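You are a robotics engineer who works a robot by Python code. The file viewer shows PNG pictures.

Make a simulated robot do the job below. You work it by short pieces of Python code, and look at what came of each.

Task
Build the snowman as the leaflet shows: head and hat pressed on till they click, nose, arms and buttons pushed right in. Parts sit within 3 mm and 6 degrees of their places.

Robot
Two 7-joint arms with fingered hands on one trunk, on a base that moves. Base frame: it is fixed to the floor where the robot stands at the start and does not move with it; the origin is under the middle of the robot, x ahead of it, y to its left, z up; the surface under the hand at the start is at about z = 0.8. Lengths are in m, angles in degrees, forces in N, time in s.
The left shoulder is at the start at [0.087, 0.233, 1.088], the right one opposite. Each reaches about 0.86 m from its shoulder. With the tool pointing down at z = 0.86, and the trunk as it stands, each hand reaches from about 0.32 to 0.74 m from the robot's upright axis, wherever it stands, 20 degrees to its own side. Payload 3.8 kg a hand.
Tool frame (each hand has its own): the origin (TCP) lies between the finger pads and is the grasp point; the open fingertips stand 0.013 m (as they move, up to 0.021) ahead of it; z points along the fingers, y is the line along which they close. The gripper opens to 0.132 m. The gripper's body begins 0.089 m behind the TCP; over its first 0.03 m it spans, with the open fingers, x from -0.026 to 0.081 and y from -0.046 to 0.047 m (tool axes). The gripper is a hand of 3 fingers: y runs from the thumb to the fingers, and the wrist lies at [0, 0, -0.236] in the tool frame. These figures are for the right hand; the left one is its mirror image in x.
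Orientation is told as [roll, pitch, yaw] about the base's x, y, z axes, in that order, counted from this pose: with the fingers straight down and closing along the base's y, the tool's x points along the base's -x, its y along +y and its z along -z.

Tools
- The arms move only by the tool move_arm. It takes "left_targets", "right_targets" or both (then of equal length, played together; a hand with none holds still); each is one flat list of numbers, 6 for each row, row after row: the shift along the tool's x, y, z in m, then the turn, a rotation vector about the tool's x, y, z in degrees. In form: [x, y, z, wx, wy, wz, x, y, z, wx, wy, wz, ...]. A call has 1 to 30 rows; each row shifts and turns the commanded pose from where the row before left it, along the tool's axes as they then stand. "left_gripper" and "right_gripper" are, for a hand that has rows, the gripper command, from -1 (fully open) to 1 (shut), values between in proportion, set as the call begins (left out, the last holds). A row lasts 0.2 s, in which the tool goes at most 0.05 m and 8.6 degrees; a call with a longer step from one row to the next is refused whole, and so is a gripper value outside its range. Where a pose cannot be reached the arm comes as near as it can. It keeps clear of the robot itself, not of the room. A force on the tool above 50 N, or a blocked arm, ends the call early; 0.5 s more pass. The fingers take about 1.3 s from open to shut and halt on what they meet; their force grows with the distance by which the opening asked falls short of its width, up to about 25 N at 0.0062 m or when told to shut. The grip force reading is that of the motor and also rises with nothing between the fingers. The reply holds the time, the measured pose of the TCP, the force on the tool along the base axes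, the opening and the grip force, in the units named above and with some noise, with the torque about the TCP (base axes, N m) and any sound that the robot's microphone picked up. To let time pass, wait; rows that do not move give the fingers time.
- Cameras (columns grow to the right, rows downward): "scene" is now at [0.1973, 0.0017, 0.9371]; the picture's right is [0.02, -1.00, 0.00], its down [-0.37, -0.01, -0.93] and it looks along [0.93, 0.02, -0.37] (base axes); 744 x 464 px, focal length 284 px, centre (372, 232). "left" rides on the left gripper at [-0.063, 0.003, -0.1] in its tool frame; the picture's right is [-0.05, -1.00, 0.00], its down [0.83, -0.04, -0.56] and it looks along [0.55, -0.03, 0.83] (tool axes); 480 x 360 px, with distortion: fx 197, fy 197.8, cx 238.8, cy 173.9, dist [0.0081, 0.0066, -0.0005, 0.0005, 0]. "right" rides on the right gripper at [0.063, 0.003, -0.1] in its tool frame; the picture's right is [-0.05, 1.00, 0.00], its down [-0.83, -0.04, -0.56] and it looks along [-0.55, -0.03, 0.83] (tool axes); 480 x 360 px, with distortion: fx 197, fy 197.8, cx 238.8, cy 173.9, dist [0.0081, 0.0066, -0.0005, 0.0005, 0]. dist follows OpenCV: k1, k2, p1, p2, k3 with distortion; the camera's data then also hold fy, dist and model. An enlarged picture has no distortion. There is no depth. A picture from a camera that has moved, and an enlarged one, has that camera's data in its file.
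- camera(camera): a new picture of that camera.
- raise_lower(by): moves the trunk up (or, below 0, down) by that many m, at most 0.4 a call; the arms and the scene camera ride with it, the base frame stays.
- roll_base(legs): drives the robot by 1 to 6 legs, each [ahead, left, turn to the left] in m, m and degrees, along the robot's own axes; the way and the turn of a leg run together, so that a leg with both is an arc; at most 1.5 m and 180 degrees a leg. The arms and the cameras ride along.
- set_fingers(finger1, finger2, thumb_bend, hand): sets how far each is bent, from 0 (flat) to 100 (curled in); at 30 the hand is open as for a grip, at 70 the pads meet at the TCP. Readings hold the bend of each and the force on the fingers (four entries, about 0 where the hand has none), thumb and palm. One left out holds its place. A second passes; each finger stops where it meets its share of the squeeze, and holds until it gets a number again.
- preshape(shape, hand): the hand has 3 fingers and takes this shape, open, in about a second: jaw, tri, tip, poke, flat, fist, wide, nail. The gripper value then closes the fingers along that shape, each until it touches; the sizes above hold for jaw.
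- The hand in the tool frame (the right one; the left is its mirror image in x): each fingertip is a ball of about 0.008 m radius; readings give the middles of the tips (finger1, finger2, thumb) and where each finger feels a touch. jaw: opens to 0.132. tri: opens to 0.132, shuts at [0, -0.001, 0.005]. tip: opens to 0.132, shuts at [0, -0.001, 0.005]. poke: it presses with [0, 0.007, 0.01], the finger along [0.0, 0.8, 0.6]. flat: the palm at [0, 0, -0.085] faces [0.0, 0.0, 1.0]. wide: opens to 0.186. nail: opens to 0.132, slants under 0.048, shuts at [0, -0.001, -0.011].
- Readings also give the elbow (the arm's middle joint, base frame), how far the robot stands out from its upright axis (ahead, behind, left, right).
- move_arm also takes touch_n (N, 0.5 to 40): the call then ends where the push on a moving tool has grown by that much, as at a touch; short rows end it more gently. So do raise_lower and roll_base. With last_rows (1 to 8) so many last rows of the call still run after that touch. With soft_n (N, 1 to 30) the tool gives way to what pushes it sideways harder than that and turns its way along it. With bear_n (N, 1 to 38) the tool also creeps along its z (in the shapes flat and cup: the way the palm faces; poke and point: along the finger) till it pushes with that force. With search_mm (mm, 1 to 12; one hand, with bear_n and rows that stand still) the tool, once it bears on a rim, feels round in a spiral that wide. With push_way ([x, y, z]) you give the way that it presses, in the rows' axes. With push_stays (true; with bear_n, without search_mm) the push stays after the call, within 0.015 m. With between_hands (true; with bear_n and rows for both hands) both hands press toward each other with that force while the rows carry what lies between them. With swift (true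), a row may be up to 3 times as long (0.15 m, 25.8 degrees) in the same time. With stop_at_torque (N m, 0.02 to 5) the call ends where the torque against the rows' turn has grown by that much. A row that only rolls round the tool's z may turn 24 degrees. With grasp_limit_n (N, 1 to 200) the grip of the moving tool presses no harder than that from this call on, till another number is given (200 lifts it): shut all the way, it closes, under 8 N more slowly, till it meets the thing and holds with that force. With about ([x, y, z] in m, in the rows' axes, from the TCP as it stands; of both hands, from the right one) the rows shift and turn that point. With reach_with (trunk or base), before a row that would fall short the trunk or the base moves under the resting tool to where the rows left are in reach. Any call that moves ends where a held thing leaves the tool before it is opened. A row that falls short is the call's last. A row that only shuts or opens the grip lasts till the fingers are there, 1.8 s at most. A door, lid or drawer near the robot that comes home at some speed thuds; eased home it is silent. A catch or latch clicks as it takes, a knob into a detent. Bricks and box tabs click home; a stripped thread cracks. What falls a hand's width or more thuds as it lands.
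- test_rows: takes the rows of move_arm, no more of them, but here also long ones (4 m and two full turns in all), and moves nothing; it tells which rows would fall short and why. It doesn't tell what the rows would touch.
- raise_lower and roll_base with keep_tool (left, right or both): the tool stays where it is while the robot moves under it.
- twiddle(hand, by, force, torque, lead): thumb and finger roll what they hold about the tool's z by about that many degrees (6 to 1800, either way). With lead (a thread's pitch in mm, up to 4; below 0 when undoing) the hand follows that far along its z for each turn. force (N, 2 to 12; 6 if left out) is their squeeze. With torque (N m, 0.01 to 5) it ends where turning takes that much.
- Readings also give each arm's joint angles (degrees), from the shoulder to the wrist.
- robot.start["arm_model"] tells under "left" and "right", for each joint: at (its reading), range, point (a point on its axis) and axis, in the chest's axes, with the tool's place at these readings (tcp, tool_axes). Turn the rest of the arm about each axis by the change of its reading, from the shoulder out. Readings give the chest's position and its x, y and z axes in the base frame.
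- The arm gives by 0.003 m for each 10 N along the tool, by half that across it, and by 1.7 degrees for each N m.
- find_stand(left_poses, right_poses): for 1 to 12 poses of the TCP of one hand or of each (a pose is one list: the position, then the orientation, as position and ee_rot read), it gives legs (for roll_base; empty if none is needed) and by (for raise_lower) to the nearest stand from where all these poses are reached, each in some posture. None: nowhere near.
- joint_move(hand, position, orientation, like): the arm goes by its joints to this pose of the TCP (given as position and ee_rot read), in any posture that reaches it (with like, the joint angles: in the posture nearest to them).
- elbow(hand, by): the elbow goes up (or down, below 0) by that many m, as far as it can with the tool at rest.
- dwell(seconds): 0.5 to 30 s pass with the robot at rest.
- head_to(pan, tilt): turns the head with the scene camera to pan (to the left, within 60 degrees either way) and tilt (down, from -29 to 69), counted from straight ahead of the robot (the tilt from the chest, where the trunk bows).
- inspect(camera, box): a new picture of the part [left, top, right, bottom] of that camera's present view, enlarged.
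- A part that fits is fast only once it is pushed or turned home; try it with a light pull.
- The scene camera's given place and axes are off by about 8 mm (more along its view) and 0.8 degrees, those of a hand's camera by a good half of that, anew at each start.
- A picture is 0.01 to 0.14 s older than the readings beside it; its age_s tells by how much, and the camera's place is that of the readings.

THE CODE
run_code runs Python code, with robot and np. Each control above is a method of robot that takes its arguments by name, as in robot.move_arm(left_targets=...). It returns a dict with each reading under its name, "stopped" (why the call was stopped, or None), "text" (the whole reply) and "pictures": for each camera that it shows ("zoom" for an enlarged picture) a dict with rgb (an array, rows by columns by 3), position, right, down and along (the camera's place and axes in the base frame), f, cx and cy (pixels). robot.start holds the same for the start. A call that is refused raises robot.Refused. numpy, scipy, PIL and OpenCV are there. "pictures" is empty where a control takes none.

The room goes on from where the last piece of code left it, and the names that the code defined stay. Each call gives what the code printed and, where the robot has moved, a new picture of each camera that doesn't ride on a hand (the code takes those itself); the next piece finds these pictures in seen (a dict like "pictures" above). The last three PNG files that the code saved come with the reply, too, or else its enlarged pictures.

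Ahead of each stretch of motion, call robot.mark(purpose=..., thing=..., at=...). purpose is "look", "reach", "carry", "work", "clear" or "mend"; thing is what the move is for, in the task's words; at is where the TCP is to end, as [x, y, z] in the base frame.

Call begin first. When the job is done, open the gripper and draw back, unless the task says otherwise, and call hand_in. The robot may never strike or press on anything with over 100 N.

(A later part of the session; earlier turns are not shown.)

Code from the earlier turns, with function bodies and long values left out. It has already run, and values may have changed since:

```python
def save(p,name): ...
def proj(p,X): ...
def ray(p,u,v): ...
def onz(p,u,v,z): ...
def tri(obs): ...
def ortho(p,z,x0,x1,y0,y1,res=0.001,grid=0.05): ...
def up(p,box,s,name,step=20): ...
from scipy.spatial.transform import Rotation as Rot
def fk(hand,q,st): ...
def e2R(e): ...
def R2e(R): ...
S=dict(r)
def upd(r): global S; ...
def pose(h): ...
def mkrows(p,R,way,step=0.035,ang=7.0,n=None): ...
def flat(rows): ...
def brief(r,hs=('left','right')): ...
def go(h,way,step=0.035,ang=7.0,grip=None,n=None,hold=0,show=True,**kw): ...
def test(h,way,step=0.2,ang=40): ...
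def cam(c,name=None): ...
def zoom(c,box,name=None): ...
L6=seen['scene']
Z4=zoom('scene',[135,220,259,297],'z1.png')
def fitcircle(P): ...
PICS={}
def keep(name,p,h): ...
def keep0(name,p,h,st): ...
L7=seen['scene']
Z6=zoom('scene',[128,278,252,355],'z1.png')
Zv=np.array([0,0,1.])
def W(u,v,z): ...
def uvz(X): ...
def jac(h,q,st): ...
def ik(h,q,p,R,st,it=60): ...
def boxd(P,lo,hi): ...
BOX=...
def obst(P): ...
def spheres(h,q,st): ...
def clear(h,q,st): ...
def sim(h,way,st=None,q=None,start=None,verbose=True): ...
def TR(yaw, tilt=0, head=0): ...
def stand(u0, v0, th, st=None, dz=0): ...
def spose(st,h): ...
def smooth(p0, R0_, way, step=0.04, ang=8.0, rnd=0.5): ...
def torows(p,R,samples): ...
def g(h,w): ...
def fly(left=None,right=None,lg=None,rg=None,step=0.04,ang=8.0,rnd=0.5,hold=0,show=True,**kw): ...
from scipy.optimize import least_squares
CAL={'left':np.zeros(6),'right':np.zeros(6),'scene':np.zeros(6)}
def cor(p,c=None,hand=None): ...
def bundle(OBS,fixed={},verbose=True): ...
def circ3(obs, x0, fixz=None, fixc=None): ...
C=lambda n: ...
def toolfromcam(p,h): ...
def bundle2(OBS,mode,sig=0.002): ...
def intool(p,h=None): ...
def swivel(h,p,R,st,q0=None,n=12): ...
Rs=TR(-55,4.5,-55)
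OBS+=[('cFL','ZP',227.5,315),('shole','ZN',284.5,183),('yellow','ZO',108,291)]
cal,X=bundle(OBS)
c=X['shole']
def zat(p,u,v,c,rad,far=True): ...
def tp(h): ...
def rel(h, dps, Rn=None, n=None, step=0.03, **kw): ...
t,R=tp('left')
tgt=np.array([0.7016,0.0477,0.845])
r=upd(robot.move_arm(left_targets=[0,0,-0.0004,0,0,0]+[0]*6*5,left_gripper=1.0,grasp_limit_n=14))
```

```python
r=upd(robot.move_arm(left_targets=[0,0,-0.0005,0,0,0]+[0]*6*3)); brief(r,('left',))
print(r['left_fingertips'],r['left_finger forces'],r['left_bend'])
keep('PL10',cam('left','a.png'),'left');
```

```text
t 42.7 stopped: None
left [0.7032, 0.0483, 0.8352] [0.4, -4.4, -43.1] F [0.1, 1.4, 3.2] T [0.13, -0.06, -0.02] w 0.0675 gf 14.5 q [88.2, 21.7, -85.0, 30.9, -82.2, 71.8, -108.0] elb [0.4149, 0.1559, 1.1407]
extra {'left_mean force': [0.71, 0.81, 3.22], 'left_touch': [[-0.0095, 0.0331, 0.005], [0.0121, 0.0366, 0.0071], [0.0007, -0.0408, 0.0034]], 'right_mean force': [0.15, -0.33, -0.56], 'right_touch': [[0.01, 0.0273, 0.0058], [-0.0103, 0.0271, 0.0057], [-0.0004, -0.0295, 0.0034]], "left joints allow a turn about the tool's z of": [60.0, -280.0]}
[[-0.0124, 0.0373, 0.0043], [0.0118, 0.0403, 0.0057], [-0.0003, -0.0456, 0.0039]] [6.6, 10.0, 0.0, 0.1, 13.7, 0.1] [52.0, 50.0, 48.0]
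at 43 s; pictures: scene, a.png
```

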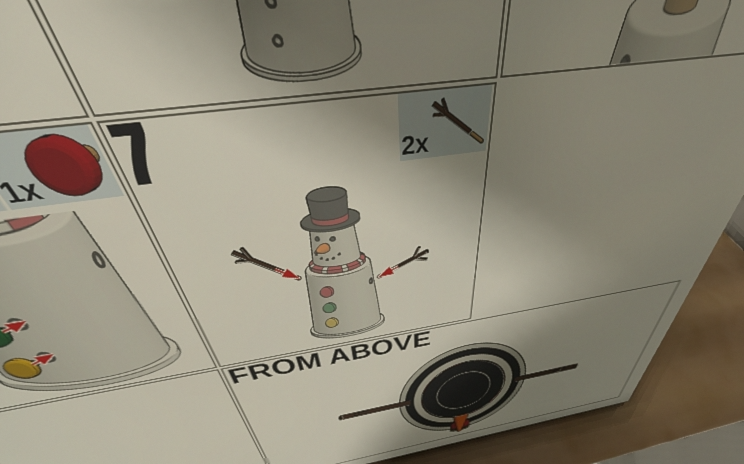

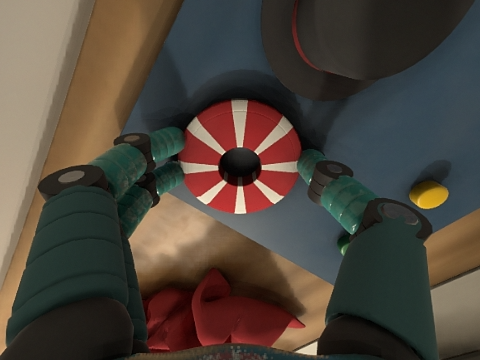

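```python
robot.mark(purpose='carry',thing='scarf',at=list(W(0.5,0.0,1.02)))
r=rel('left',[[0,0,0.008],[-0.004,0.002,0.05]],step=0.012)
print(r['left_finger forces'])
keep('PL11',cam('left','a.png'),'left');
B0=np.array([0.3704,1.0116,0.949])
for v0 in [0.91,1.0,1.08,1.15]:
    stC=stand(0.05,v0,0); print('v0',v0,'right rides at',uvz(stC['right_position']))
    sim('right',[(B0+[0,0,0.07],TR(195,4,180)),(B0+[0,0,0.036],TR(195,4,180))],st=stC,start=spose(stC,'right'))
```

```text
t 44.4 stopped: None
left [0.6996, 0.0512, 0.8916] [0.0, -4.3, -43.1] F [-0.4, -0.7, -0.5] T [-0.02, 0.03, 0.02] w 0.0675 gf 14.0 q [92.5, 28.6, -84.3, 42.0, -81.6, 75.8, -102.6] elb [0.4168, 0.1862, 1.1718]
extra {'left_touch': [[-0.0099, 0.0329, 0.0048], [0.011, 0.035, 0.0046], [0.0012, -0.0406, 0.0044]], 'right_touch': [[0.0108, 0.0271, 0.0057], [-0.0105, 0.0269, 0.0066], [0.0005, -0.0298, 0.0036]], "left joints allow a turn about the tool's z of": [70.0, -280.0]}
[6.4, 7.8, 0.0, 0.1, 13.9, 0.0]
v0 0.91 right rides at [0.5166 0.804  1.0496]
  q [ 135.  -21.  147.   59.   66.   86. -108.] err 0.0000 elbow uvz [0.292 0.9   1.285]
  q [ 132.  -22.  147.   60.   67.   83. -108.] err 0.0000 elbow uvz [0.294 0.903 1.269]
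  clear {'shelf': (-0.016, 'fore')} emax 0.0018
v0 1.0 right rides at [0.5166 0.894  1.0496]
  q [ 136.  -16.  147.   71.   64.   82. -122.] err 0.0000 elbow uvz [0.301 0.974 1.304]
  q [ 133.  -18.  147.   72.   66.   79. -123.] err 0.0000 elbow uvz [0.305 0.977 1.287]
  clear {'shelf': (-0.016, 'fore')} emax 0.0000
v0 1.08 right rides at [0.5166 0.974  1.0496]
  q [ 135.  -10.  145.   77.   61.   79. -132.] err 0.0000 elbow uvz [0.319 1.025 1.317]
  q [ 132.  -11.  147.   78.   63.   75. -133.] err 0.0000 elbow uvz [0.325 1.026 1.302]
  clear {'shelf': (-0.016, 'fore')} emax 0.0000
v0 1.15 right rides at [0.5166 1.044  1.0496]
  q [ 132.   -3.  143.   79.   59.   77. -140.] err 0.0000 elbow uvz [0.338 1.06  1.324]
  q [ 129.   -4.  144.   80.   61.   74. -141.] err 0.0000 elbow uvz [0.345 1.061 1.308]
  clear {'shelf': (-0.016, 'fore')} emax 0.0000
at 44 s; pictures: scene, a.png
```

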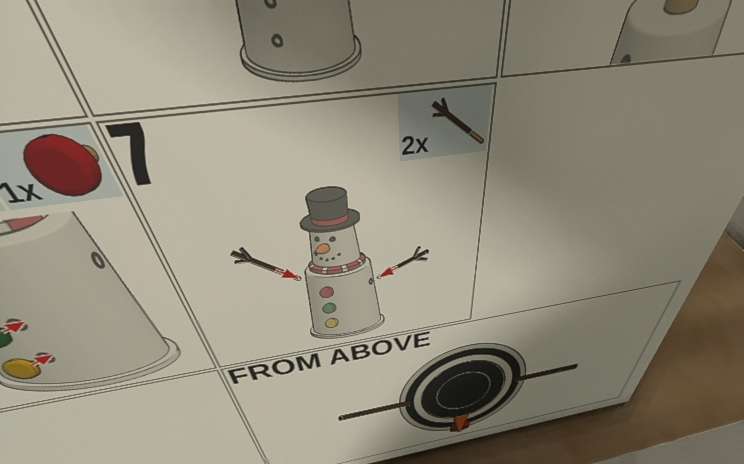

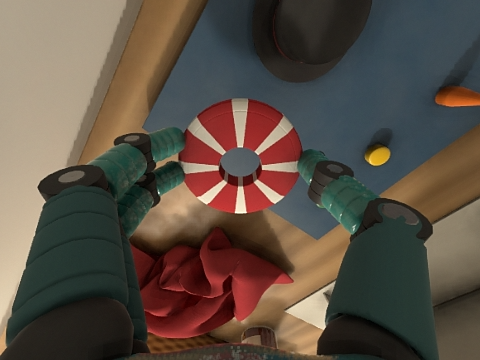

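```python
ZQ=keep('ZQ',zoom('left',[165,90,315,222],'z1.png'),'left')
for nm,a,b in [('left front corner',(167,117),(162,155)),('left back',(241,139),(237,173)),('bracket foot',(506,72),(503,133)),('left bracket front',(202,137),(200,174))]:
    Xs,res=tri([(L6,*a),(L7,*b)]); print(nm,uvz(Xs),res)
for uv in [(300,122),(430,87),(237,173),(490,121)]: print(uvz(onz(L7,*uv,1.33)))
x,y,a0=S['robot x, y, heading']; Rz=Rot.from_euler('z',a0,degrees=True).as_matrix()
ride=Rz@np.array([0.47,0.13,1.02])+[x,y,0]; print(uvz(ride))
sim('left',[(ride,Rs)])
```

```text
left front corner [0.585  1.1437 1.3659] [0.0004 0.0004]
left back [0.7909 1.0466 1.3302] [0.0008 0.0008]
bracket foot [0.8256 0.1342 1.3127] [0.0005 0.0005]
left bracket front [0.6741 1.0864 1.3117] [0.0033 0.0033]
[0.5825 0.4723 1.33  ]
[0.5985 0.2013 1.33  ]
[0.7894 1.0456 1.33  ]
[0.7903 0.153  1.33  ]
[ 0.54   -0.0576  1.02  ]
  q [102.  58. -81. 100. -79.  81. -70.] err 0.0000 elbow uvz [0.422 0.236 1.273]
  clear {'leaflet': (0.074, 'upper'), 'bwall': (0.066, 'cam'), 'shelf': (0.051, 'fore')} emax 0.0000
at 44 s; pictures: z1.png
```

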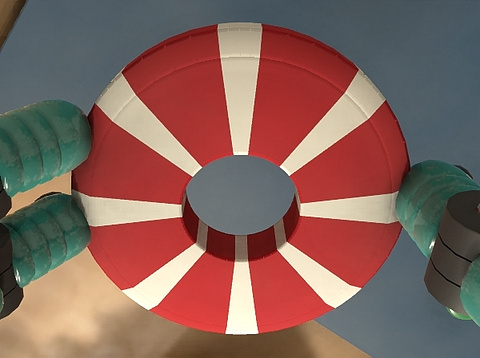

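```python
BOX['shelf']=([0.578,0.10,1.318],[0.8,1.15,1.5]); BOX['br1']=([0.65,0.11,1.29],[0.8,0.17,1.33]); BOX['br2']=([0.65,1.02,1.29],[0.8,1.10,1.33])
p0,R_=pose('left')
r=fly(left=[(p0+[-0.02,0.005,0.07],Rs),(ride,Rs)],show=False)
def legs_to(pts):
    # pts: (u,v,heading in counter frame)
    x,y,a=S['robot x, y, heading']; out=[]
    for u,v,th in pts:
        P=W(u,v,0); a1=th+12; da=a-a1; m=np.radians((a+a1)/2); d=P[:2]-[x,y]
        k=1 if abs(da)<1e-6 else np.radians(da)/2/np.sin(np.radians(da)/2)
        out.append([float(k*(d[0]*np.cos(m)+d[1]*np.sin(m))),float(k*(-d[0]*np.sin(m)+d[1]*np.cos(m))),float(a1-a)]); x,y,a=P[0],P[1],a1
    return out
def where(): x,y,a=S['robot x, y, heading']; q=uvz([x,y,0]); return np.round([q[0],q[1],a-12],4)
lg_=legs_to([(0.02,0.08,0),(0.025,0.97,0)]); print(lg_)
robot.mark(purpose='carry',thing='scarf and head',at=list(W(0.495,1.10,1.02)))
r=upd(robot.roll_base(legs=lg_)); brief(r); print(where())
r=upd(robot.head_to(pan=-5,tilt=20))
```

```text
[[-0.050588701532570626, 0.16910592343656508, 11.3], [0.005000000000000032, 0.8900000000000001, 0.0]]
t 59.5 stopped: stopped in leg 2: the robot was blocked (the scanner: something stands in the base's way); the commanded pose is now the measured one
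left [0.2818, 1.0685, 1.0219] [-0.2, -4.6, -32.8] F [0.4, -0.2, -0.1] T [0.02, -0.01, 0.02] w 0.0675 gf 13.7 q [101.8, 57.8, -81.3, 100.5, -78.4, 81.0, -70.3] elb [0.0646, 1.2979, 1.2747]
right [0.3252, 0.8384, 1.05] [0.0, 0.0, 167.0] F [-0.5, 0.6, -1.3] T [-0.02, 0.0, 0.02] w 0.0509 gf 25.3 q [146.8, -23.8, 145.8, 92.6, 69.8, 81.4, -95.3] elb [0.034, 0.9066, 1.3202]
extra {'left_touch': [[-0.0099, 0.0326, 0.0051], [0.0108, 0.0351, 0.0043], [0.0007, -0.0398, 0.0037]], 'right_touch': [[0.0096, 0.0263, 0.0062], [-0.0099, 0.0273, 0.0049], [0.0002, -0.031, 0.0036]], 'stops so far': 1, 'stopped in leg 2': "the robot was blocked (the scanner: something stands in the base's way); the commanded pose is now the measured one"}
[ 0.0259  0.8581 -0.8   ]
at 61 s; pictures: scene
```

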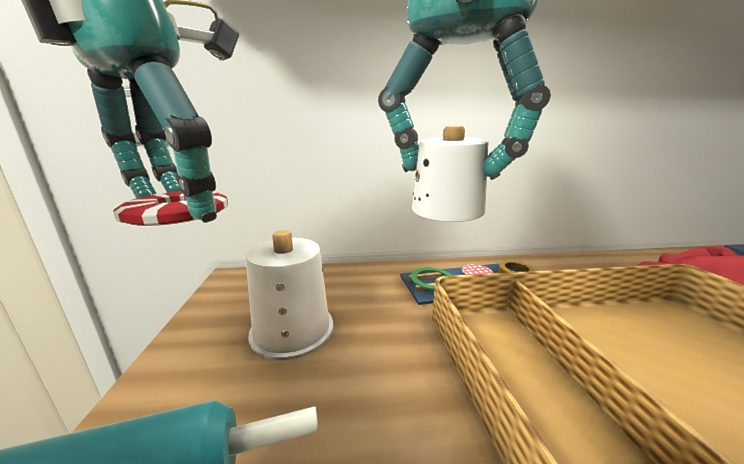

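```python
def keeps(name,p): p=dict(p); p['hand']='scene'; PICS[name]=p; return p
keeps('S1',seen['scene']); print(uvz(seen['scene']['position']),seen['scene']['along'])
keeps('SA',zoom('scene',[180,220,404,362],'z1.png'))
keeps('SB',zoom('scene',[360,115,540,227],'z2.png'))
keep('PL12',cam('left','a.png'),'left');keep('PR12',cam('right'),'right');
```

```text
[0.2368 0.8512 1.0766] [ 0.9349  0.0987 -0.3408]
at 61 s; pictures: z1.png, z2.png, a.png
```

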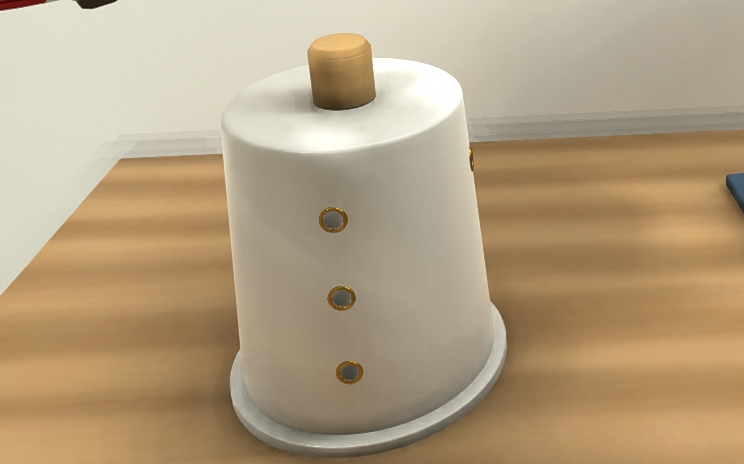

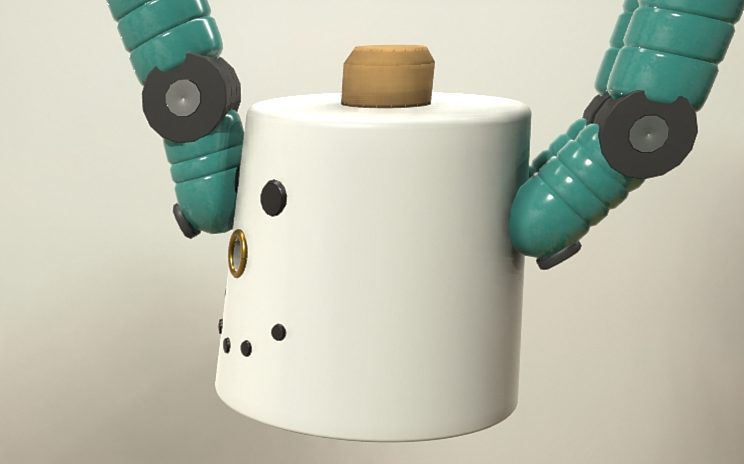

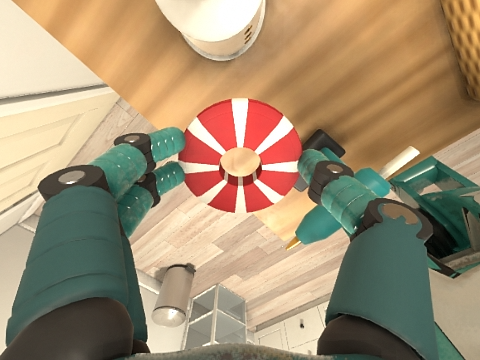

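```python
keeps('SC',zoom('scene',[105,165,235,246],'z1.png'))
keep('ZR',zoom('left',[140,0,280,105],'z2.png'),'left')
save(PICS['PR12'],'a.png')
```

```text
at 61 s; pictures: z1.png, z2.png, a.png
```

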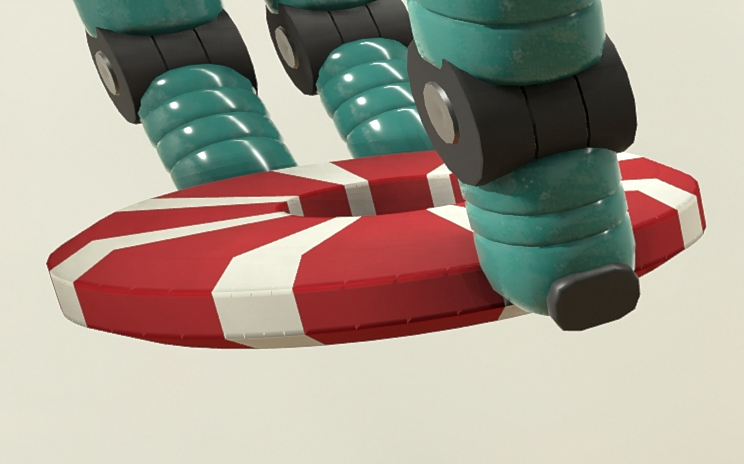

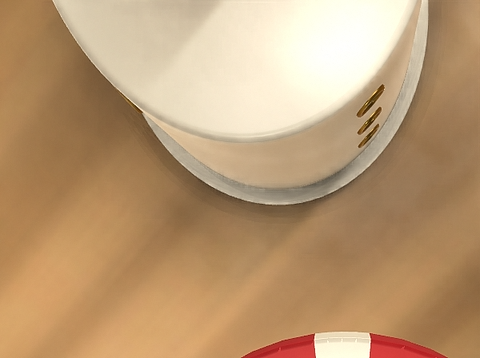

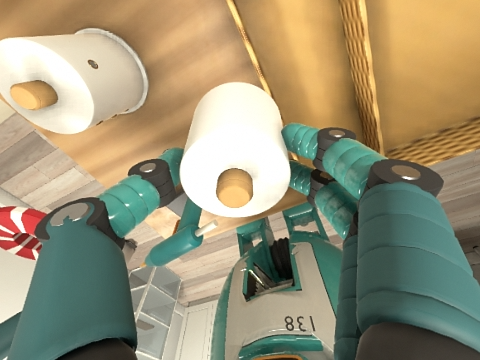

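```python
keep('ZS',zoom('right',[0,25,150,137],'z1.png'),'right')
keep('ZT',zoom('right',[190,150,280,218],'z2.png'),'right')
```

```text
at 61 s; pictures: z1.png, z2.png
```

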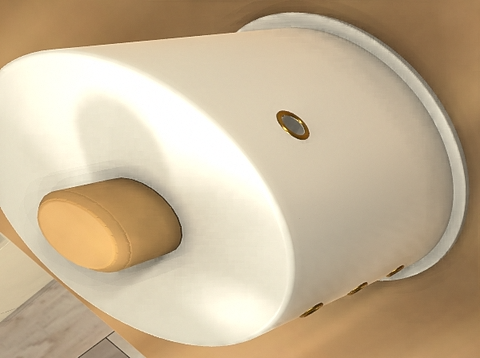

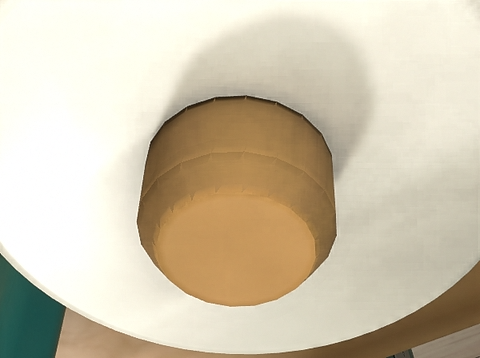

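```python
keeps('Z4',Z4); keeps('Z6',Z6)
OBS+=[('bpeg','Z4',369,133),('bpeg','Z6',380,61),('bpeg','SA',339,42.5),('bpeg','ZS',76,233),
('b1','Z4',261,245),('b1','Z6',269.5,186.5),('b1','SA',333,219.5),('b1','ZR',370.5,101),('b1','ZS',311.5,311),
('b2','Z4',257,315),('b2','Z6',264.5,257.5),('b2','SA',341.5,298),('b2','ZR',370,121),('b2','ZS',357,289),
('b3','Z6',259.5,329),('b3','SA',349,372),('b3','ZR',369,137),('b3','ZS',395,271),
('aR','Z4',422.5,248.5),('aR','Z6',433.5,184),('aR','SA',471,160),('aR','ZS',293.5,125),
('hpeg1','SB',389,48),('hpeg1','ZT',236,248.5)]
cal,X=bundle(OBS); CAL.update(cal)
print('hpeg in tool',(lambda t,R:R.T@(X['hpeg1']-t))(*toolfromcam(PICS['ZT'],'right')),'at grasp',(lambda t,R:R.T@(X['peg']-t))(*toolfromcam(PICS['ZJ'],'right')))
```

```text
left [-0.4  1.8 -0.2] [-0.04  0.22  0.53] sd [1.3 1.3 1.3]
right [0.6 3.3 4.2] [-0.43 -0.28  0.2 ] sd [0.9 1.1 1.4]
scene [-2.2 -4.5 11.5] [-0.03  0.74  0.01] sd [1.4 2.4 2.6]
aR [0.4037 0.9836 0.8986] uvz [0.5993 0.8782 0.8986] sd [0.8 0.9 2.2]
b1 [0.3463 1.019  0.9019] uvz [0.5506 0.9247 0.9019] sd [0.8 0.9 2.2]
b2 [0.3444 1.0183 0.87  ] uvz [0.5486 0.9245 0.87  ] sd [0.8 0.9 2.3]
b3 [0.3423 1.0179 0.8382] uvz [0.5465 0.9244 0.8382] sd [0.9 0.9 2.4]
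bpeg [0.3929 1.0303 0.9521] uvz [0.5986 0.9261 0.9521] sd [0.9 1.  2.1]
cBL [0.7597 0.116  0.8187] uvz [ 0.7672 -0.0445  0.8187] sd [4.  1.  9.8]
cBR [ 0.8312 -0.2356  0.8251] uvz [ 0.764  -0.4033  0.8251] sd [1.3 1.3 2.3]
cFL [0.5241 0.0667 0.8208] uvz [ 0.5265 -0.0437  0.8208] sd [0.8 0.9 1.7]
cFR [ 0.5978 -0.2849  0.8233] uvz [ 0.5254 -0.403   0.8233] sd [0.9 0.9 1.9]
green [0.5828 0.0281 0.8293] uvz [ 0.5759 -0.0937  0.8293] sd [0.8 0.8 2.1]
hat [ 0.7266 -0.0364  0.8617] uvz [ 0.7031 -0.1867  0.8617] sd [1.  0.8 2. ]
hpeg1 [0.325  0.8404 1.0793] uvz [0.4926 0.7545 1.0793] sd [1.5 1.  2.3]
nosetip [ 0.6096 -0.0995  0.8597] uvz [ 0.5756 -0.2241  0.8597] sd [1.  1.  2.5]
peg [ 0.7364 -0.1281  0.8953] uvz [ 0.6936 -0.2784  0.8953] sd [0.8 0.7 1.7]
red [ 0.6232 -0.1631  0.8319] uvz [ 0.5756 -0.2891  0.8319] sd [1.  0.7 2.7]
shole [0.7016 0.0483 0.8331] uvz [ 0.6963 -0.0987  0.8331] sd [0.9 0.8 2. ]
t1b [ 0.6471 -0.2291  0.8219] uvz [ 0.5853 -0.3586  0.8219] sd [0.8 0.9 1.9]
t1tip [ 0.6469 -0.2294  0.902 ] uvz [ 0.5851 -0.3589  0.902 ] sd [0.8 0.9 1.7]
t2b [ 0.7378 -0.2248  0.8234] uvz [ 0.6749 -0.3733  0.8234] sd [0.9 1.  2.2]
t2tip [ 0.738  -0.226   0.9021] uvz [ 0.6749 -0.3745  0.9021] sd [0.9 0.9 1.8]
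yellow [ 0.5959 -0.0354  0.8307] uvz [ 0.5756 -0.1585  0.8307] sd [0.7 0.6 1.8]
big [('hat', 'ZL1', array([ 3.3, -0. ])), ('t1tip', 'Z2', array([-2.2, -0.5]))]
hpeg in tool [-0.0014 -0.0023 -0.0298] at grasp [-0.0015  0.0019 -0.0281]
at 61 s; pictures: none, as the robot has not moved
```

```python
keep('ZU',zoom('left',[200,110,480,330],'z1.png'),'left')
keep('ZV',zoom('right',[110,170,330,335],'z2.png'),'right')
def tri2(*o): 
    Xs,res=tri([(C(n),u,v) for n,u,v in o]); return uvz(Xs),res
print('stick end',tri2(('S1',316,420),('PL12',414,152),('PR12',215,224)))
print('nozzle',tri2(('PL12',287,249),('PR12',143,266)))
print('counter end',uvz(onz(C('S1'),216,267,0.8)),uvz(onz(C('S1'),80,430,0.8)))
print('basket',uvz(onz(C('S1'),437,280,0.875)),uvz(onz(C('S1'),434,318,0.8)),uvz(onz(C('S1'),500,464,0.8)))
```

```text
stick end (array([0.3543, 0.8685, 0.9387]), array([0.0008, 0.0006, 0.0009]))
nozzle (array([0.3188, 1.053 , 0.9355]), array([0.0015, 0.0015]))
counter end [0.8249 1.1173 0.8   ] [0.4748 1.111  0.8   ]
basket [0.5927 0.7177 0.875 ] [0.6058 0.7116 0.8   ] [0.4    0.7196 0.8   ]
at 61 s; pictures: z1.png, z2.png
```

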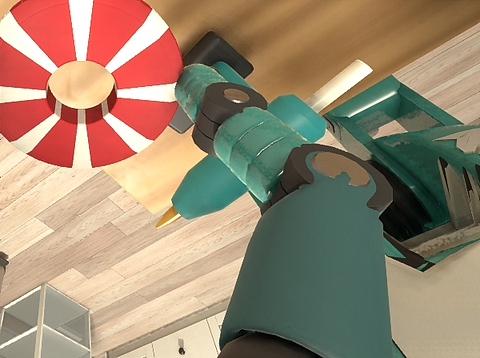

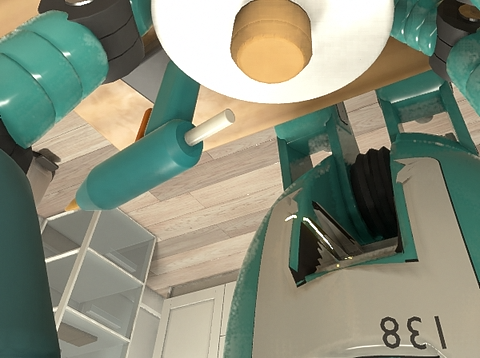

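```python
BOX['gun']=([0.295,0.865,0.8],[0.375,1.06,0.958]); BOX['basket']=([0.2,0.29,0.8],[0.615,0.725,0.878]); BOX['table']=([0.185,-0.47,0.7],[0.82,1.115,0.8])
def onplane(p,u,v,P0,n):
    d=ray(p,u,v); o=np.array(p['position']); return o+d*((P0-o)@n)/(d@n)
def circfit(p,pts,n,rad,c0):
    # centre of a circle of known radius and normal from rim pixels
    n=np.array(n)/np.linalg.norm(n)
    f=lambda c:np.array([np.linalg.norm(onplane(p,u,v,c,n)-c)-rad for u,v in pts])*1000
    s=least_squares(f,c0); return s.x,np.abs(s.fun).max()
tg,Rg=toolfromcam(PICS['PL10'],'left'); nt=Rg.T@Zv; print(nt)
pq=intool(PICS['ZQ'])
print(circfit(pq,[(186,193),(200,168),(241,155),(282,168),(298,197),(285,242),(241,262),(196,240),(183,210)],nt,0.0132,[0,0,0.002]))
P0=Rg.T@(np.r_[0.7016,0.0483,0.8331]-tg); print('top plane',P0)
pts=np.array([onplane(pq,u,v,P0,nt) for u,v in [(186,193),(200,168),(241,155),(282,168),(298,197),(285,242),(241,262),(196,240),(183,210)]]); print(fitcircle(pts))
Bp=X['bpeg'].copy()
sim('left',[(Bp+[0,0,0.03],TR(-44,4.4,-44)),(Bp+[0,0,-0.012],TR(-44,4.4,-44))])
for u0,v0,th in [(0.026,0.858,-0.8),(0.06,0.858,0),(0.05,0.858,10),(0.04,0.858,20),(0.03,0.858,30)]:
    stC=stand(u0,v0,th); print(u0,v0,th,'right rides at',uvz(stC['right_position']))
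    sim('right',[(Bp+[-0.07,-0.01,0.06],TR(200,2,195)),(Bp+[0,0,0.055],TR(210,4,195)),(Bp+[0,0,0.033],TR(210,4,195))],st=stC,start=spose(stC,'right'))
```

```text
[-0.0746  0.0053 -0.9972]
(array([ 0.0018, -0.0015,  0.0005]), np.float64(0.5228031886835988))
top plane [ 0.0013 -0.0023  0.0037]
(array([ 0.0036, -0.0016]), np.float64(0.013562691091807242), np.float64(0.000516464284413324))
  q [101.  36. -83.  66. -80.  81. -83.] err 0.0000 elbow uvz [0.375 1.15  1.237]
  q [ 97.  35. -85.  66. -82.  77. -83.] err 0.0000 elbow uvz [0.377 1.149 1.215]
  clear {'shelf': (0.045, 'fore')} emax 0.0000
0.026 0.858 -0.8 right rides at [0.4925 0.7524 1.0499]
  q [ 132.  -23.  147.   45.   66.   89. -100.] err 0.0152 elbow uvz [0.268 0.86  1.268]
  q [111.  -8. 138.   3.  64.  95. -93.] err 0.0148 elbow uvz [0.344 0.763 1.213]
  q [109.  -9. 133.   3.  68.  93. -93.] err 0.0140 elbow uvz [0.344 0.763 1.203]
  clear {'shelf': (0.014, 'fore'), 'br2': (0.072, 'fore')} emax 0.0218
0.06 0.858 0 right rides at [0.528  0.7589 1.0499]
  q [ 133.  -23.  147.   46.   66.   92. -101.] err 0.0396 elbow uvz [0.3   0.864 1.271]
  q [ 125.  -18.  145.   35.   63.   89. -107.] err 0.0000 elbow uvz [0.331 0.835 1.255]
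  q [ 124.  -19.  145.   35.   63.   87. -107.] err 0.0000 elbow uvz [0.331 0.837 1.245]
  clear {'shelf': (-0.002, 'fore'), 'br2': (0.062, 'fore')} emax 0.0401
0.05 0.858 10 right rides at [0.5281 0.8417 1.0499]
  q [ 138.  -23.  147.   70.   69.   86. -111.] err 0.0227 elbow uvz [0.271 0.909 1.292]
  q [ 128.  -16.  144.   53.   64.   85. -115.] err 0.0001 elbow uvz [0.322 0.876 1.276]
  q [ 127.  -16.  145.   54.   65.   83. -115.] err 0.0000 elbow uvz [0.323 0.878 1.266]
  clear {'shelf': (0.009, 'fore'), 'br2': (0.062, 'fore')} emax 0.0227
0.04 0.858 20 right rides at [0.5136 0.9249 1.0499]
  q [ 141.  -22.  147.   88.   70.   79. -117.] err 0.0002 elbow uvz [0.243 0.944 1.307]
  q [ 129.  -11.  143.   67.   63.   81. -121.] err 0.0000 elbow uvz [0.321 0.908 1.294]
  q [ 128.  -11.  144.   67.   64.   79. -121.] err 0.0000 elbow uvz [0.323 0.909 1.284]
  clear {'shelf': (0.023, 'fore'), 'br2': (0.062, 'fore')} emax 0.0002
0.03 0.858 30 right rides at [0.4848 1.0062 1.0499]
  q [ 140.  -15.  145.   97.   68.   75. -121.] err 0.0000 elbow uvz [0.249 0.963 1.326]
  q [ 130.   -4.  142.   78.   62.   78. -126.] err 0.0000 elbow uvz [0.324 0.935 1.313]
  q [ 128.   -4.  143.   78.   63.   75. -126.] err 0.0000 elbow uvz [0.327 0.937 1.303]
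  clear {'shelf': (0.019, 'fore'), 'br2': (0.062, 'fore')} emax 0.0000
at 61 s; pictures: none, as the robot has not moved
```

```python
def Rlevel(nt,yaw):
    # tool orientation that makes the tool-frame vector nt point up, with about that yaw (counter frame)
    R=TR(yaw); a=R@nt; ax=np.cross(a,Zv); return Rot.from_rotvec(ax/np.linalg.norm(ax)*np.arcsin(np.linalg.norm(ax))).as_matrix()@R
Rp=Rlevel(nt,-44); off=np.array([0.0025,-0.0016,0.002])
tgt=Bp+[0,0,0.022]-Rp@off
robot.mark(purpose='carry',thing='scarf',at=list(Bp+[0,0,-0.011]))
t,R=tp('left'); p0,_=pose('left'); dl=p0-t
r=fly(left=[(tgt+dl+[-0.01,0.01,0.025],Rp),(tgt+dl,Rp)],step=0.03)
keep('PL13',cam('left'),'left'); print(tp('left')[0],tgt)
keep('ZW',zoom('left',[165,90,315,222],'z1.png'),'left')
keeps('SD',zoom('scene',[210,170,360,264],'z2.png'))
```

```text
t 62.5 stopped: None
left [0.3969, 1.0314, 0.978] [0.2, -4.3, -31.8] F [0.4, -0.5, -0.1] T [0.02, 0.0, 0.0] w 0.0675 gf 14.1 q [99.9, 35.8, -82.8, 65.3, -80.9, 81.0, -83.4] elb [0.1306, 1.1994, 1.2326]
extra {'left_touch': [[-0.0091, 0.0335, 0.0059], [0.0109, 0.0355, 0.0051], [0.0007, -0.0402, 0.0042]], 'right_touch': [[0.0098, 0.0266, 0.0065], [-0.0105, 0.0273, 0.0051], [-0.0005, -0.031, 0.0039]], "left joints allow a turn about the tool's z of": [80.0, -260.0], 'stops so far': 1}
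[0.3962 1.0314 0.9782] [0.3958 1.0304 0.9763]
at 62 s; pictures: scene, z1.png, z2.png
```

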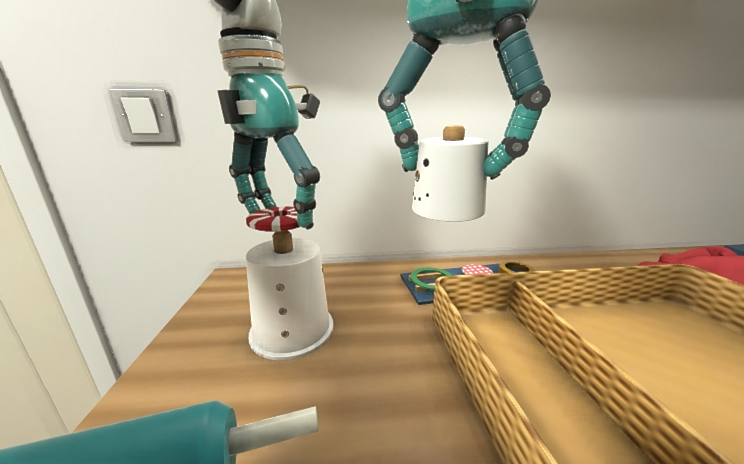

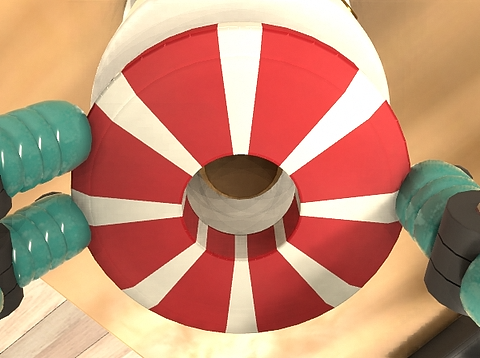

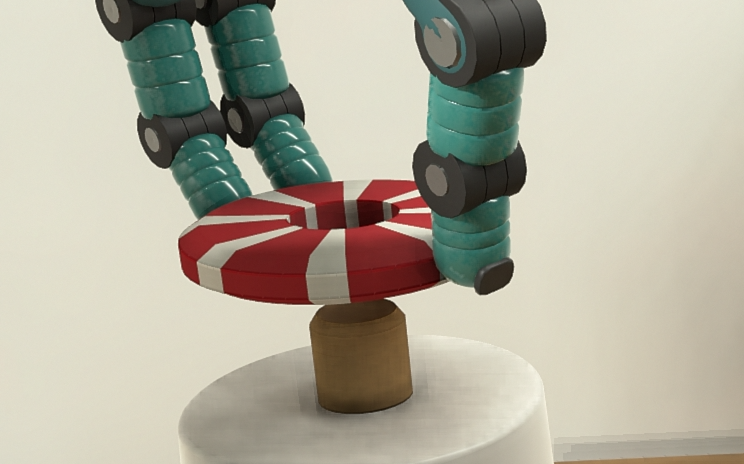

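```python
hc=tri([(C('ZW'),241,205),(C('SD'),343,214.5)]); print('hole',hc)
print('hole fit',circfit(C('ZW'),[(186,193),(200,168),(241,155),(282,168),(298,197),(285,242),(241,262),(196,240),(183,210)],Zv,0.0134,hc[0]))
pc=tri([(C('SD'),358,312),(C('ZS'),76,233)]); print('peg',pc)
# peg top rim (chamfer's inner circle) seen through the hole
print('peg rim in left cam',[np.round(np.linalg.norm(onz(C('ZW'),u,v,0.952)[:2]-Bp[:2]),4) for u,v in [(205,170),(220,190),(241,198),(262,191),(278,172)]], fitcircle([onz(C('ZW'),u,v,0.952) for u,v in [(205,170),(220,190),(241,198),(262,191),(278,172)]]))
print('body top', [np.round(circfit(C('SD'),[(179,425),(230,372),(470,340),(540,380)],Zv,rr,np.r_[Bp[:2],0.927])[0],4) for rr in (0.045,0.046)])
print('peg base',zat(C('SD'),362,413,Bp,0.0118,False), 'radius',(410-313)/2/C('SD')['f']*((Bp-C('SD')['position'])@C('SD')['along']))
```

```text
hole (array([0.3948, 1.0312, 0.9773]), array([0.0007, 0.0007]))
hole fit (array([0.3932, 1.0314, 0.9759]), np.float64(0.524335326616365))
peg (array([0.3932, 1.0301, 0.9519]), array([0.0001, 0.0001]))
peg rim in left cam [np.float64(0.0105), np.float64(0.0092), np.float64(0.0089), np.float64(0.0083), np.float64(0.0091)] (array([0.3944, 1.0302]), np.float64(0.009905691136923694), np.float64(0.0002447958955304041))
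body top [array([0.3901, 1.0291, 0.9294]), array([0.3973, 1.0323, 0.9261])]
peg base [0.3816 1.0269 0.9288] radius 0.012495819482205815
at 62 s; pictures: none, as the robot has not moved
```

```python
r=rel('left',[[-0.0003,-0.0009,-0.008],[0,0,-0.033]],step=0.004,touch_n=3)
print(tp('left')[0])
keeps('SE',zoom('scene',[210,190,360,284],'z2.png'));
```

```text
t 65.5 stopped: stopped in row 12 (left hand): the force on the tool changed by as much as was asked; the commanded pose now lies on the row's line, as far along as the tool got
left [0.395, 1.03, 0.9414] [0.3, -4.3, -31.8] F [0.1, 0.0, 1.3] T [0.05, -0.06, 0.0] w 0.0675 gf 14.1 q [97.0, 34.5, -83.9, 65.2, -82.9, 77.8, -83.0] elb [0.1333, 1.1974, 1.2137]
extra {'left_touch': [[-0.0102, 0.0325, 0.0048], [0.011, 0.0352, 0.0066], [0.0005, -0.0396, 0.0046]], 'right_touch': [[0.0102, 0.0264, 0.0067], [-0.01, 0.0263, 0.0055], [0.0009, -0.0312, 0.0036]], "left joints allow a turn about the tool's z of": [80.0, -260.0], 'stops so far': 1, 'stopped in row 12 (left hand)': "the force on the tool changed by as much as was asked; the commanded pose now lies on the row's line, as far along as the tool got"}
[0.3953 1.0302 0.9416]
at 65 s; pictures: scene, z2.png
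```

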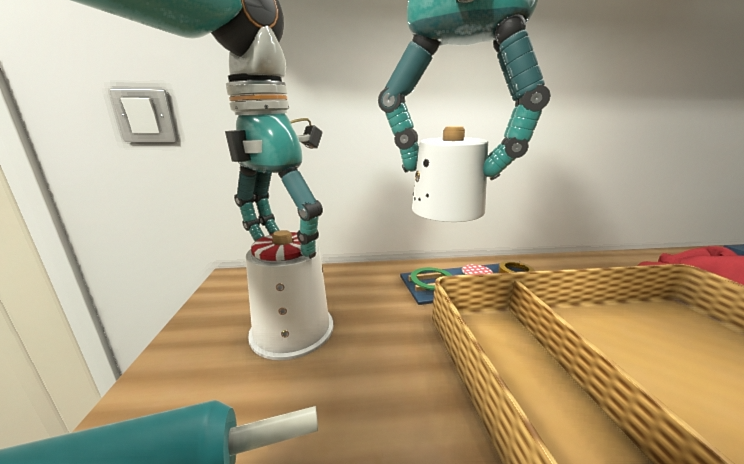

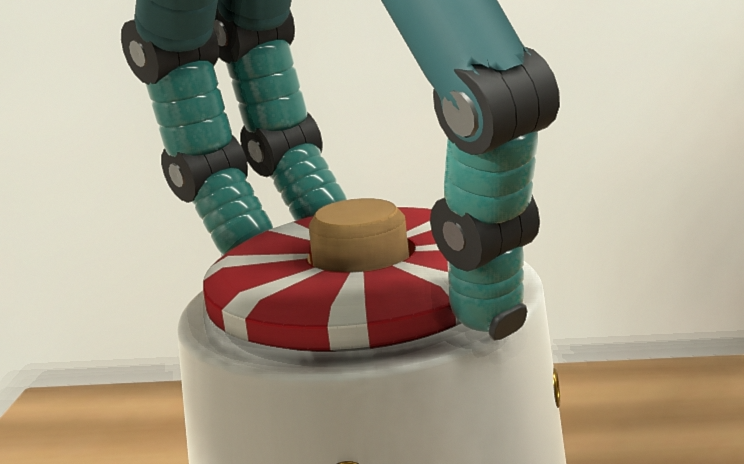

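```python
park=W(0.52,1.03,1.03)
robot.mark(purpose='clear',thing='scarf',at=list(park))
r=upd(robot.move_arm(left_targets=[0]*6,left_gripper=g('left',0.10),grasp_limit_n=200))
p0,R_=pose('left')
way=[(p0+[0,0,0.06],R_),(park,TR(60))]
sim('left',way)
r=fly(left=way)
keep('PL14',cam('left','a.png'),'left');
```

```text
q [102.  36. -82.  65. -80.  83. -84.] err 0.0000 elbow uvz [0.374 1.148 1.245]
  q [106.  59. -88.  92. -73.  84.  25.] err 0.0001 elbow uvz [0.326 1.256 1.291]
  clear {'shelf': (0.027, 'fore'), 'br2': (0.067, 'fore')} emax 0.0002
t 70.4 stopped: None
left [0.2967, 1.116, 1.0285] [0.0, -0.3, 72.0] F [-0.5, -0.2, -1.2] T [0.0, 0.01, 0.0] w 0.0967 gf 0.1 q [105.5, 58.5, -87.5, 92.2, -73.9, 83.9, 24.8] elb [0.0575, 1.2983, 1.2918]
extra {'right_touch': [[0.0102, 0.0264, 0.0054], [-0.0096, 0.0265, 0.0049], [0.0, -0.0308, 0.0036]], "left joints allow a turn about the tool's z of": [200.0, -150.0], 'stops so far': 1}
at 70 s; pictures: scene, a.png
```

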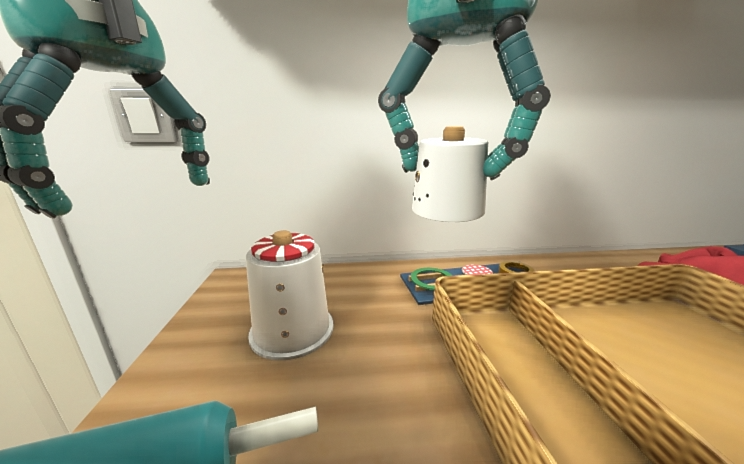

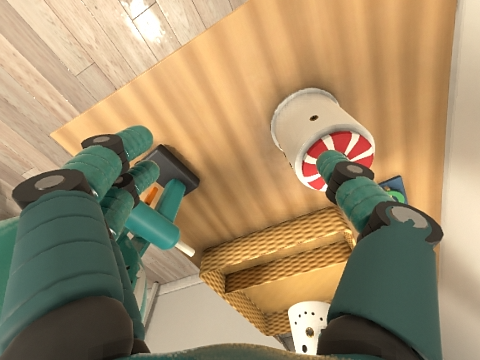

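```python
keep('ZX',zoom('left',[265,290,355,357],'z1.png'),'left')
keeps('SF',zoom('scene',[380,118,540,226],'z2.png'))
keep('ZY',zoom('left',[260,80,400,185],'z3.png'),'left')
tR_,RR_=tp('right'); print(tR_,R2e(RR_))
```

```text
[0.3258 0.8379 1.0495] [ -0.0465  -0.1832 167.0316]
at 70 s; pictures: z1.png, z2.png, z3.png
```

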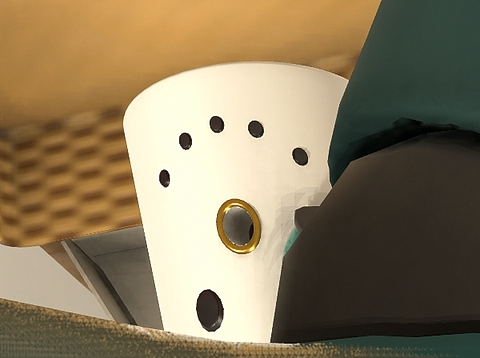

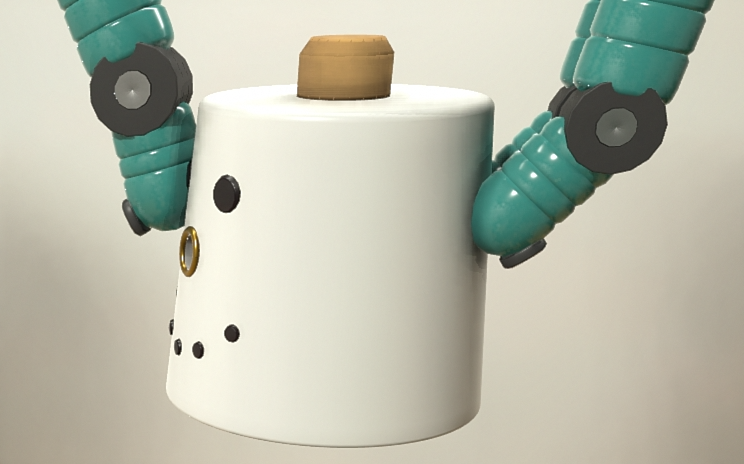

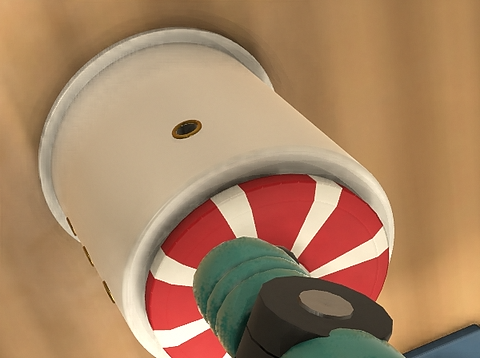

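```python
def rayaxis(p,u,v,c,a):
    d=ray(p,u,v); o=np.array(p['position']); n=np.cross(d,a); n/=np.linalg.norm(n)
    dist=(o-c)@n
    M=np.array([a,-d,n]).T; h=np.linalg.solve(M,o-c)[0]
    return dist,h
def raycirc(p,u,v,c,a,rad):
    # distance between a ray and a circle
    e1=np.cross(a,[1,0,0.1]); e1/=np.linalg.norm(e1); e2=np.cross(a,e1)
    th=np.linspace(0,2*np.pi,1441); P=c+rad*(np.outer(np.cos(th),e1)+np.outer(np.sin(th),e2))-np.array(p['position'])
    D=np.linalg.norm(np.cross(P,ray(p,u,v)),axis=1); s=np.sign(np.linalg.norm(onplane(p,u,v,c,a)-c)-rad)
    return s*D.min()
keep('ZZ',zoom('right',[140,70,340,220],'z1.png'),'right')
def fithead(sides,bottom,pegs,c0):
    def res(x):
        c=x[:3]; a=np.array([x[3],x[4],1]); a/=np.linalg.norm(a); rb,k,H=x[5:8]; r_=[]
        for n,pts in sides:
            for u,v in pts:
                d,h=rayaxis(C(n),u,v,c,a); r_.append(abs(d)-(rb-k*h))
        for n,pts in bottom:
            for u,v in pts: r_.append(raycirc(C(n),u,v,c,a,rb))
        for n,(u,v) in pegs:
            p=C(n); r_+=list(np.cross(c+a*H-p['position'],ray(p,u,v)))
        return np.array(r_)*1000
    s=least_squares(res,np.r_[c0,0,0,0.032,0.06,0.073],x_scale=[.001]*3+[.01]*2+[.001,.01,.001]); a=np.array([s.x[3],s.x[4],1]); a/=np.linalg.norm(a)
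    print('fit',s.x,'res',np.round(s.fun,2)); return s.x[:3],a
hc,ha=fithead([('SF',[(196,125),(180,275),(167,385),(494,120),(488,300),(485,395)]),('ZZ',[(105,175),(122,105),(340,135),(352,195)])],
 [('SF',[(200,427),(270,442),(340,446),(420,440)]),('ZZ',[(160,47),(225,28),(290,50)]),('ZX',[(150,85),(200,68),(250,62),(300,64)])],
 [('SF',(346,38)),('ZT',(236,248.5))],tR_+[0,0,-0.045])
nh=tri([(C('SF'),189.5,251),(C('ZX'),239,225)]); print('nose hole',nh)
m=tri([(C('SF'),178,347),(C('ZX'),217,124)]); print('mouth mid',m)
for P in (nh[0],m[0]):
    d=P-hc; h=d@ha; f=d-h*ha; print(h,np.linalg.norm(f),np.degrees(np.arctan2(*uvz(f)[[1,0]])))
print('axis in tool',RR_.T@ha,'expected',toolfromcam(PICS['ZJ'],'right')[1].T@Zv,'bottom in tool',RR_.T@(hc-tR_))
```

```text
fit [ 0.3279  0.8391  1.005  -0.0166  0.0194  0.0336  0.082   0.0749] res [-0.82 -1.25 -1.32  0.54  0.75  0.91  0.21  2.23 -0.39 -0.52 -0.66 -0.92
 -1.2  -1.34  1.16 -0.46 -1.73  2.09  1.36  0.81  0.42  0.09  0.51 -0.39
 -0.16  0.88  0.37]
nose hole (array([0.3179, 0.8692, 1.0369]), array([0.0019, 0.0019]))
mouth mid (array([0.3188, 0.8704, 1.0169]), array([0.0017, 0.0017]))
0.03259384130440495 0.030980804060718386 95.8537132224676
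0.012640334216048687 0.032332340956841704 94.04102822469909
axis in tool [-0.0237 -0.016  -0.9996] expected [-0.0718 -0.0204 -0.9972] bottom in tool [ 0.0019 -0.0016  0.0445]
at 70 s; pictures: z1.png
```

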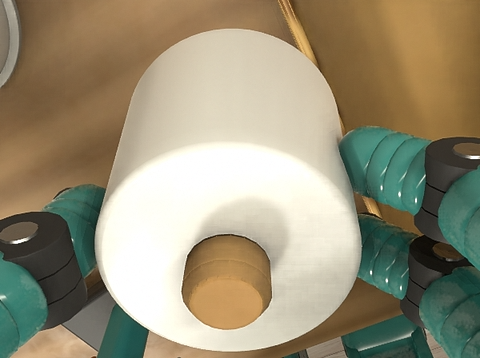

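```python
OBS+=[('m1','SF',232,333),('m1','ZX',165,178),('m2','SF',198,350),('m2','ZX',185,141),('m3','SF',178,347),('m3','ZX',217,124),('eye','SF',227,193),('eye','ZX',209,310),('nh','SF',189.5,251),('nh','ZX',239,225),('aL','ZY',187,129.5),('aL','ZR',133,106),
('sh2','SD',343,214.5),('sh2','ZW',241,205)]
import io,contextlib
def rebundle(show):
    global X
    buf=io.StringIO()
    with contextlib.redirect_stdout(buf): cal,X=bundle(OBS)
    CAL.update(cal)
    for l in buf.getvalue().split('\n'):
        if l.split(' ')[0] in ['left','right','scene','big']+show: print(l)
rebundle(['bpeg','b1','b2','b3','aR','aL','nh','m3','hpeg1'])
hc,ha=fithead([('SF',[(196,125),(180,275),(167,385),(494,120),(488,300),(485,395)]),('ZZ',[(105,175),(122,105),(340,135),(352,195)])],
 [('SF',[(200,427),(270,442),(340,446),(420,440)]),('ZZ',[(160,47),(225,28),(290,50)])],
 [('SF',(346,38)),('ZT',(236,248.5))],tR_+[0,0,-0.045])
for P in (X['nh'],X['m3']):
    d=P-hc; h=d@ha; f=d-h*ha; print(h,np.linalg.norm(f),np.degrees(np.arctan2(*uvz(f)[[1,0]])))
print('axis in tool',RR_.T@ha,'bottom in tool',RR_.T@(hc-tR_))
```

```text
left [-1.1  1.9  0.1] [-0.1   0.17  0.49] sd [1.  1.1 1.3]
right [0.3 2.4 5.4] [-0.45 -0.23  0.22] sd [0.9 1.1 1.3]
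scene [-2.6 -1.6 13.1] [-0.08  0.72  0.1 ] sd [1.4 1.9 2. ]
aL [0.3793 1.0775 0.8948] uvz [0.595  0.9751 0.8948] sd [1.  0.7 2.5]
aR [0.404  0.9844 0.8954] uvz [0.5998 0.8789 0.8954] sd [0.6 0.8 1.7]
b1 [0.3466 1.0197 0.8989] uvz [0.551  0.9254 0.8989] sd [0.6 0.7 1.7]
b2 [0.3446 1.0191 0.8669] uvz [0.549  0.9252 0.8669] sd [0.6 0.7 1.8]
b3 [0.3425 1.0187 0.8351] uvz [0.5468 0.9252 0.8351] sd [0.7 0.8 1.9]
bpeg [0.3934 1.0312 0.949 ] uvz [0.5992 0.9269 0.949 ] sd [0.7 0.9 1.6]
hpeg1 [0.3238 0.8411 1.0758] uvz [0.4916 0.7554 1.0758] sd [1.3 0.9 1.5]
m3 [0.3173 0.8705 1.0156] uvz [0.4914 0.7855 1.0156] sd [0.9 0.8 1.4]
nh [0.3166 0.8694 1.0355] uvz [0.4904 0.7845 1.0355] sd [0.9 0.8 1.4]
big [('hat', 'ZL1', array([ 3.4, -0.1])), ('t1tip', 'Z2', array([-2.3, -0.5]))]
fit [ 0.3291  0.8393  1.0039 -0.0764  0.026   0.0332  0.0763  0.072 ] res [-0.9  -1.05 -0.88 -0.14  0.58  1.02  0.96  1.78 -0.09 -0.09  0.83  0.1
 -0.29 -0.12  0.75 -0.56 -1.65  0.01  0.06 -0.05  0.02  0.09  0.01]
0.03319489127199212 0.030868961340593633 96.8493117643598
0.013360690527331463 0.03270547286686997 97.14619908256246
axis in tool [-0.0832 -0.009  -0.9965] bottom in tool [ 0.003  -0.0021  0.0456]
at 70 s; pictures: none, as the robot has not moved
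```

```python
hax=np.array([-0.076,-0.015,-0.997]); hax/=np.linalg.norm(hax); hbot=np.array([0.003,-0.001,0.0455])
Bp=X['bpeg'].copy()
robot.mark(purpose='carry',thing='head',at=list(Bp+[0,0,0.034]))
r=upd(robot.roll_base(legs=legs_to([(0.03,0.852,20)]))); brief(r); print(where())
Rhd=Rlevel(hax,240.5); pre=Bp+[0,0,0.008]-Rhd@hbot
way=[(pre+W(-0.075,0,0.015),Rlevel(hax,215)),(pre,Rhd)]
sim('right',way); print(test('right',way))
r=upd(robot.head_to(pan=-18,tilt=16))
```

```text
t 72.1 stopped: None
left [0.18, 1.2514, 1.0289] [0.0, -0.3, 92.3] F [0.3, -0.1, -0.2] T [0.01, 0.0, 0.01] w 0.0967 gf 0.1 q [105.5, 58.4, -87.5, 92.1, -73.9, 83.9, 24.6] elb [-0.1087, 1.3368, 1.2894]
right [0.304, 1.0034, 1.05] [0.0, -0.1, -172.6] F [0.3, -0.1, -0.6] T [-0.02, 0.03, 0.01] w 0.0509 gf 25.1 q [146.7, -23.8, 145.8, 92.6, 69.8, 81.4, -95.3] elb [0.0101, 0.9618, 1.3216]
extra {'right_touch': [[0.0095, 0.0261, 0.006], [-0.0094, 0.0264, 0.0054], [-0.0002, -0.0311, 0.0038]], 'stops so far': 1}
[ 0.0285  0.8599 19.5   ]
  q [ 140.  -20.  147.   83.   66.   81. -129.] err 0.0002 elbow uvz [0.249 0.931 1.309]
  q [ 128.  -10.  145.   61.   59.   81. -146.] err 0.0000 elbow uvz [0.321 0.896 1.289]
  clear {'shelf': (0.026, 'fore'), 'br2': (0.057, 'fore')} emax 0.0002
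every row is in reach
right fingertips at the last pose, as now bent (base frame): [[0.428, 1.032, 0.996], [0.421, 1.01, 0.997], [0.36, 1.041, 0.999]]
at 73 s; pictures: scene
```

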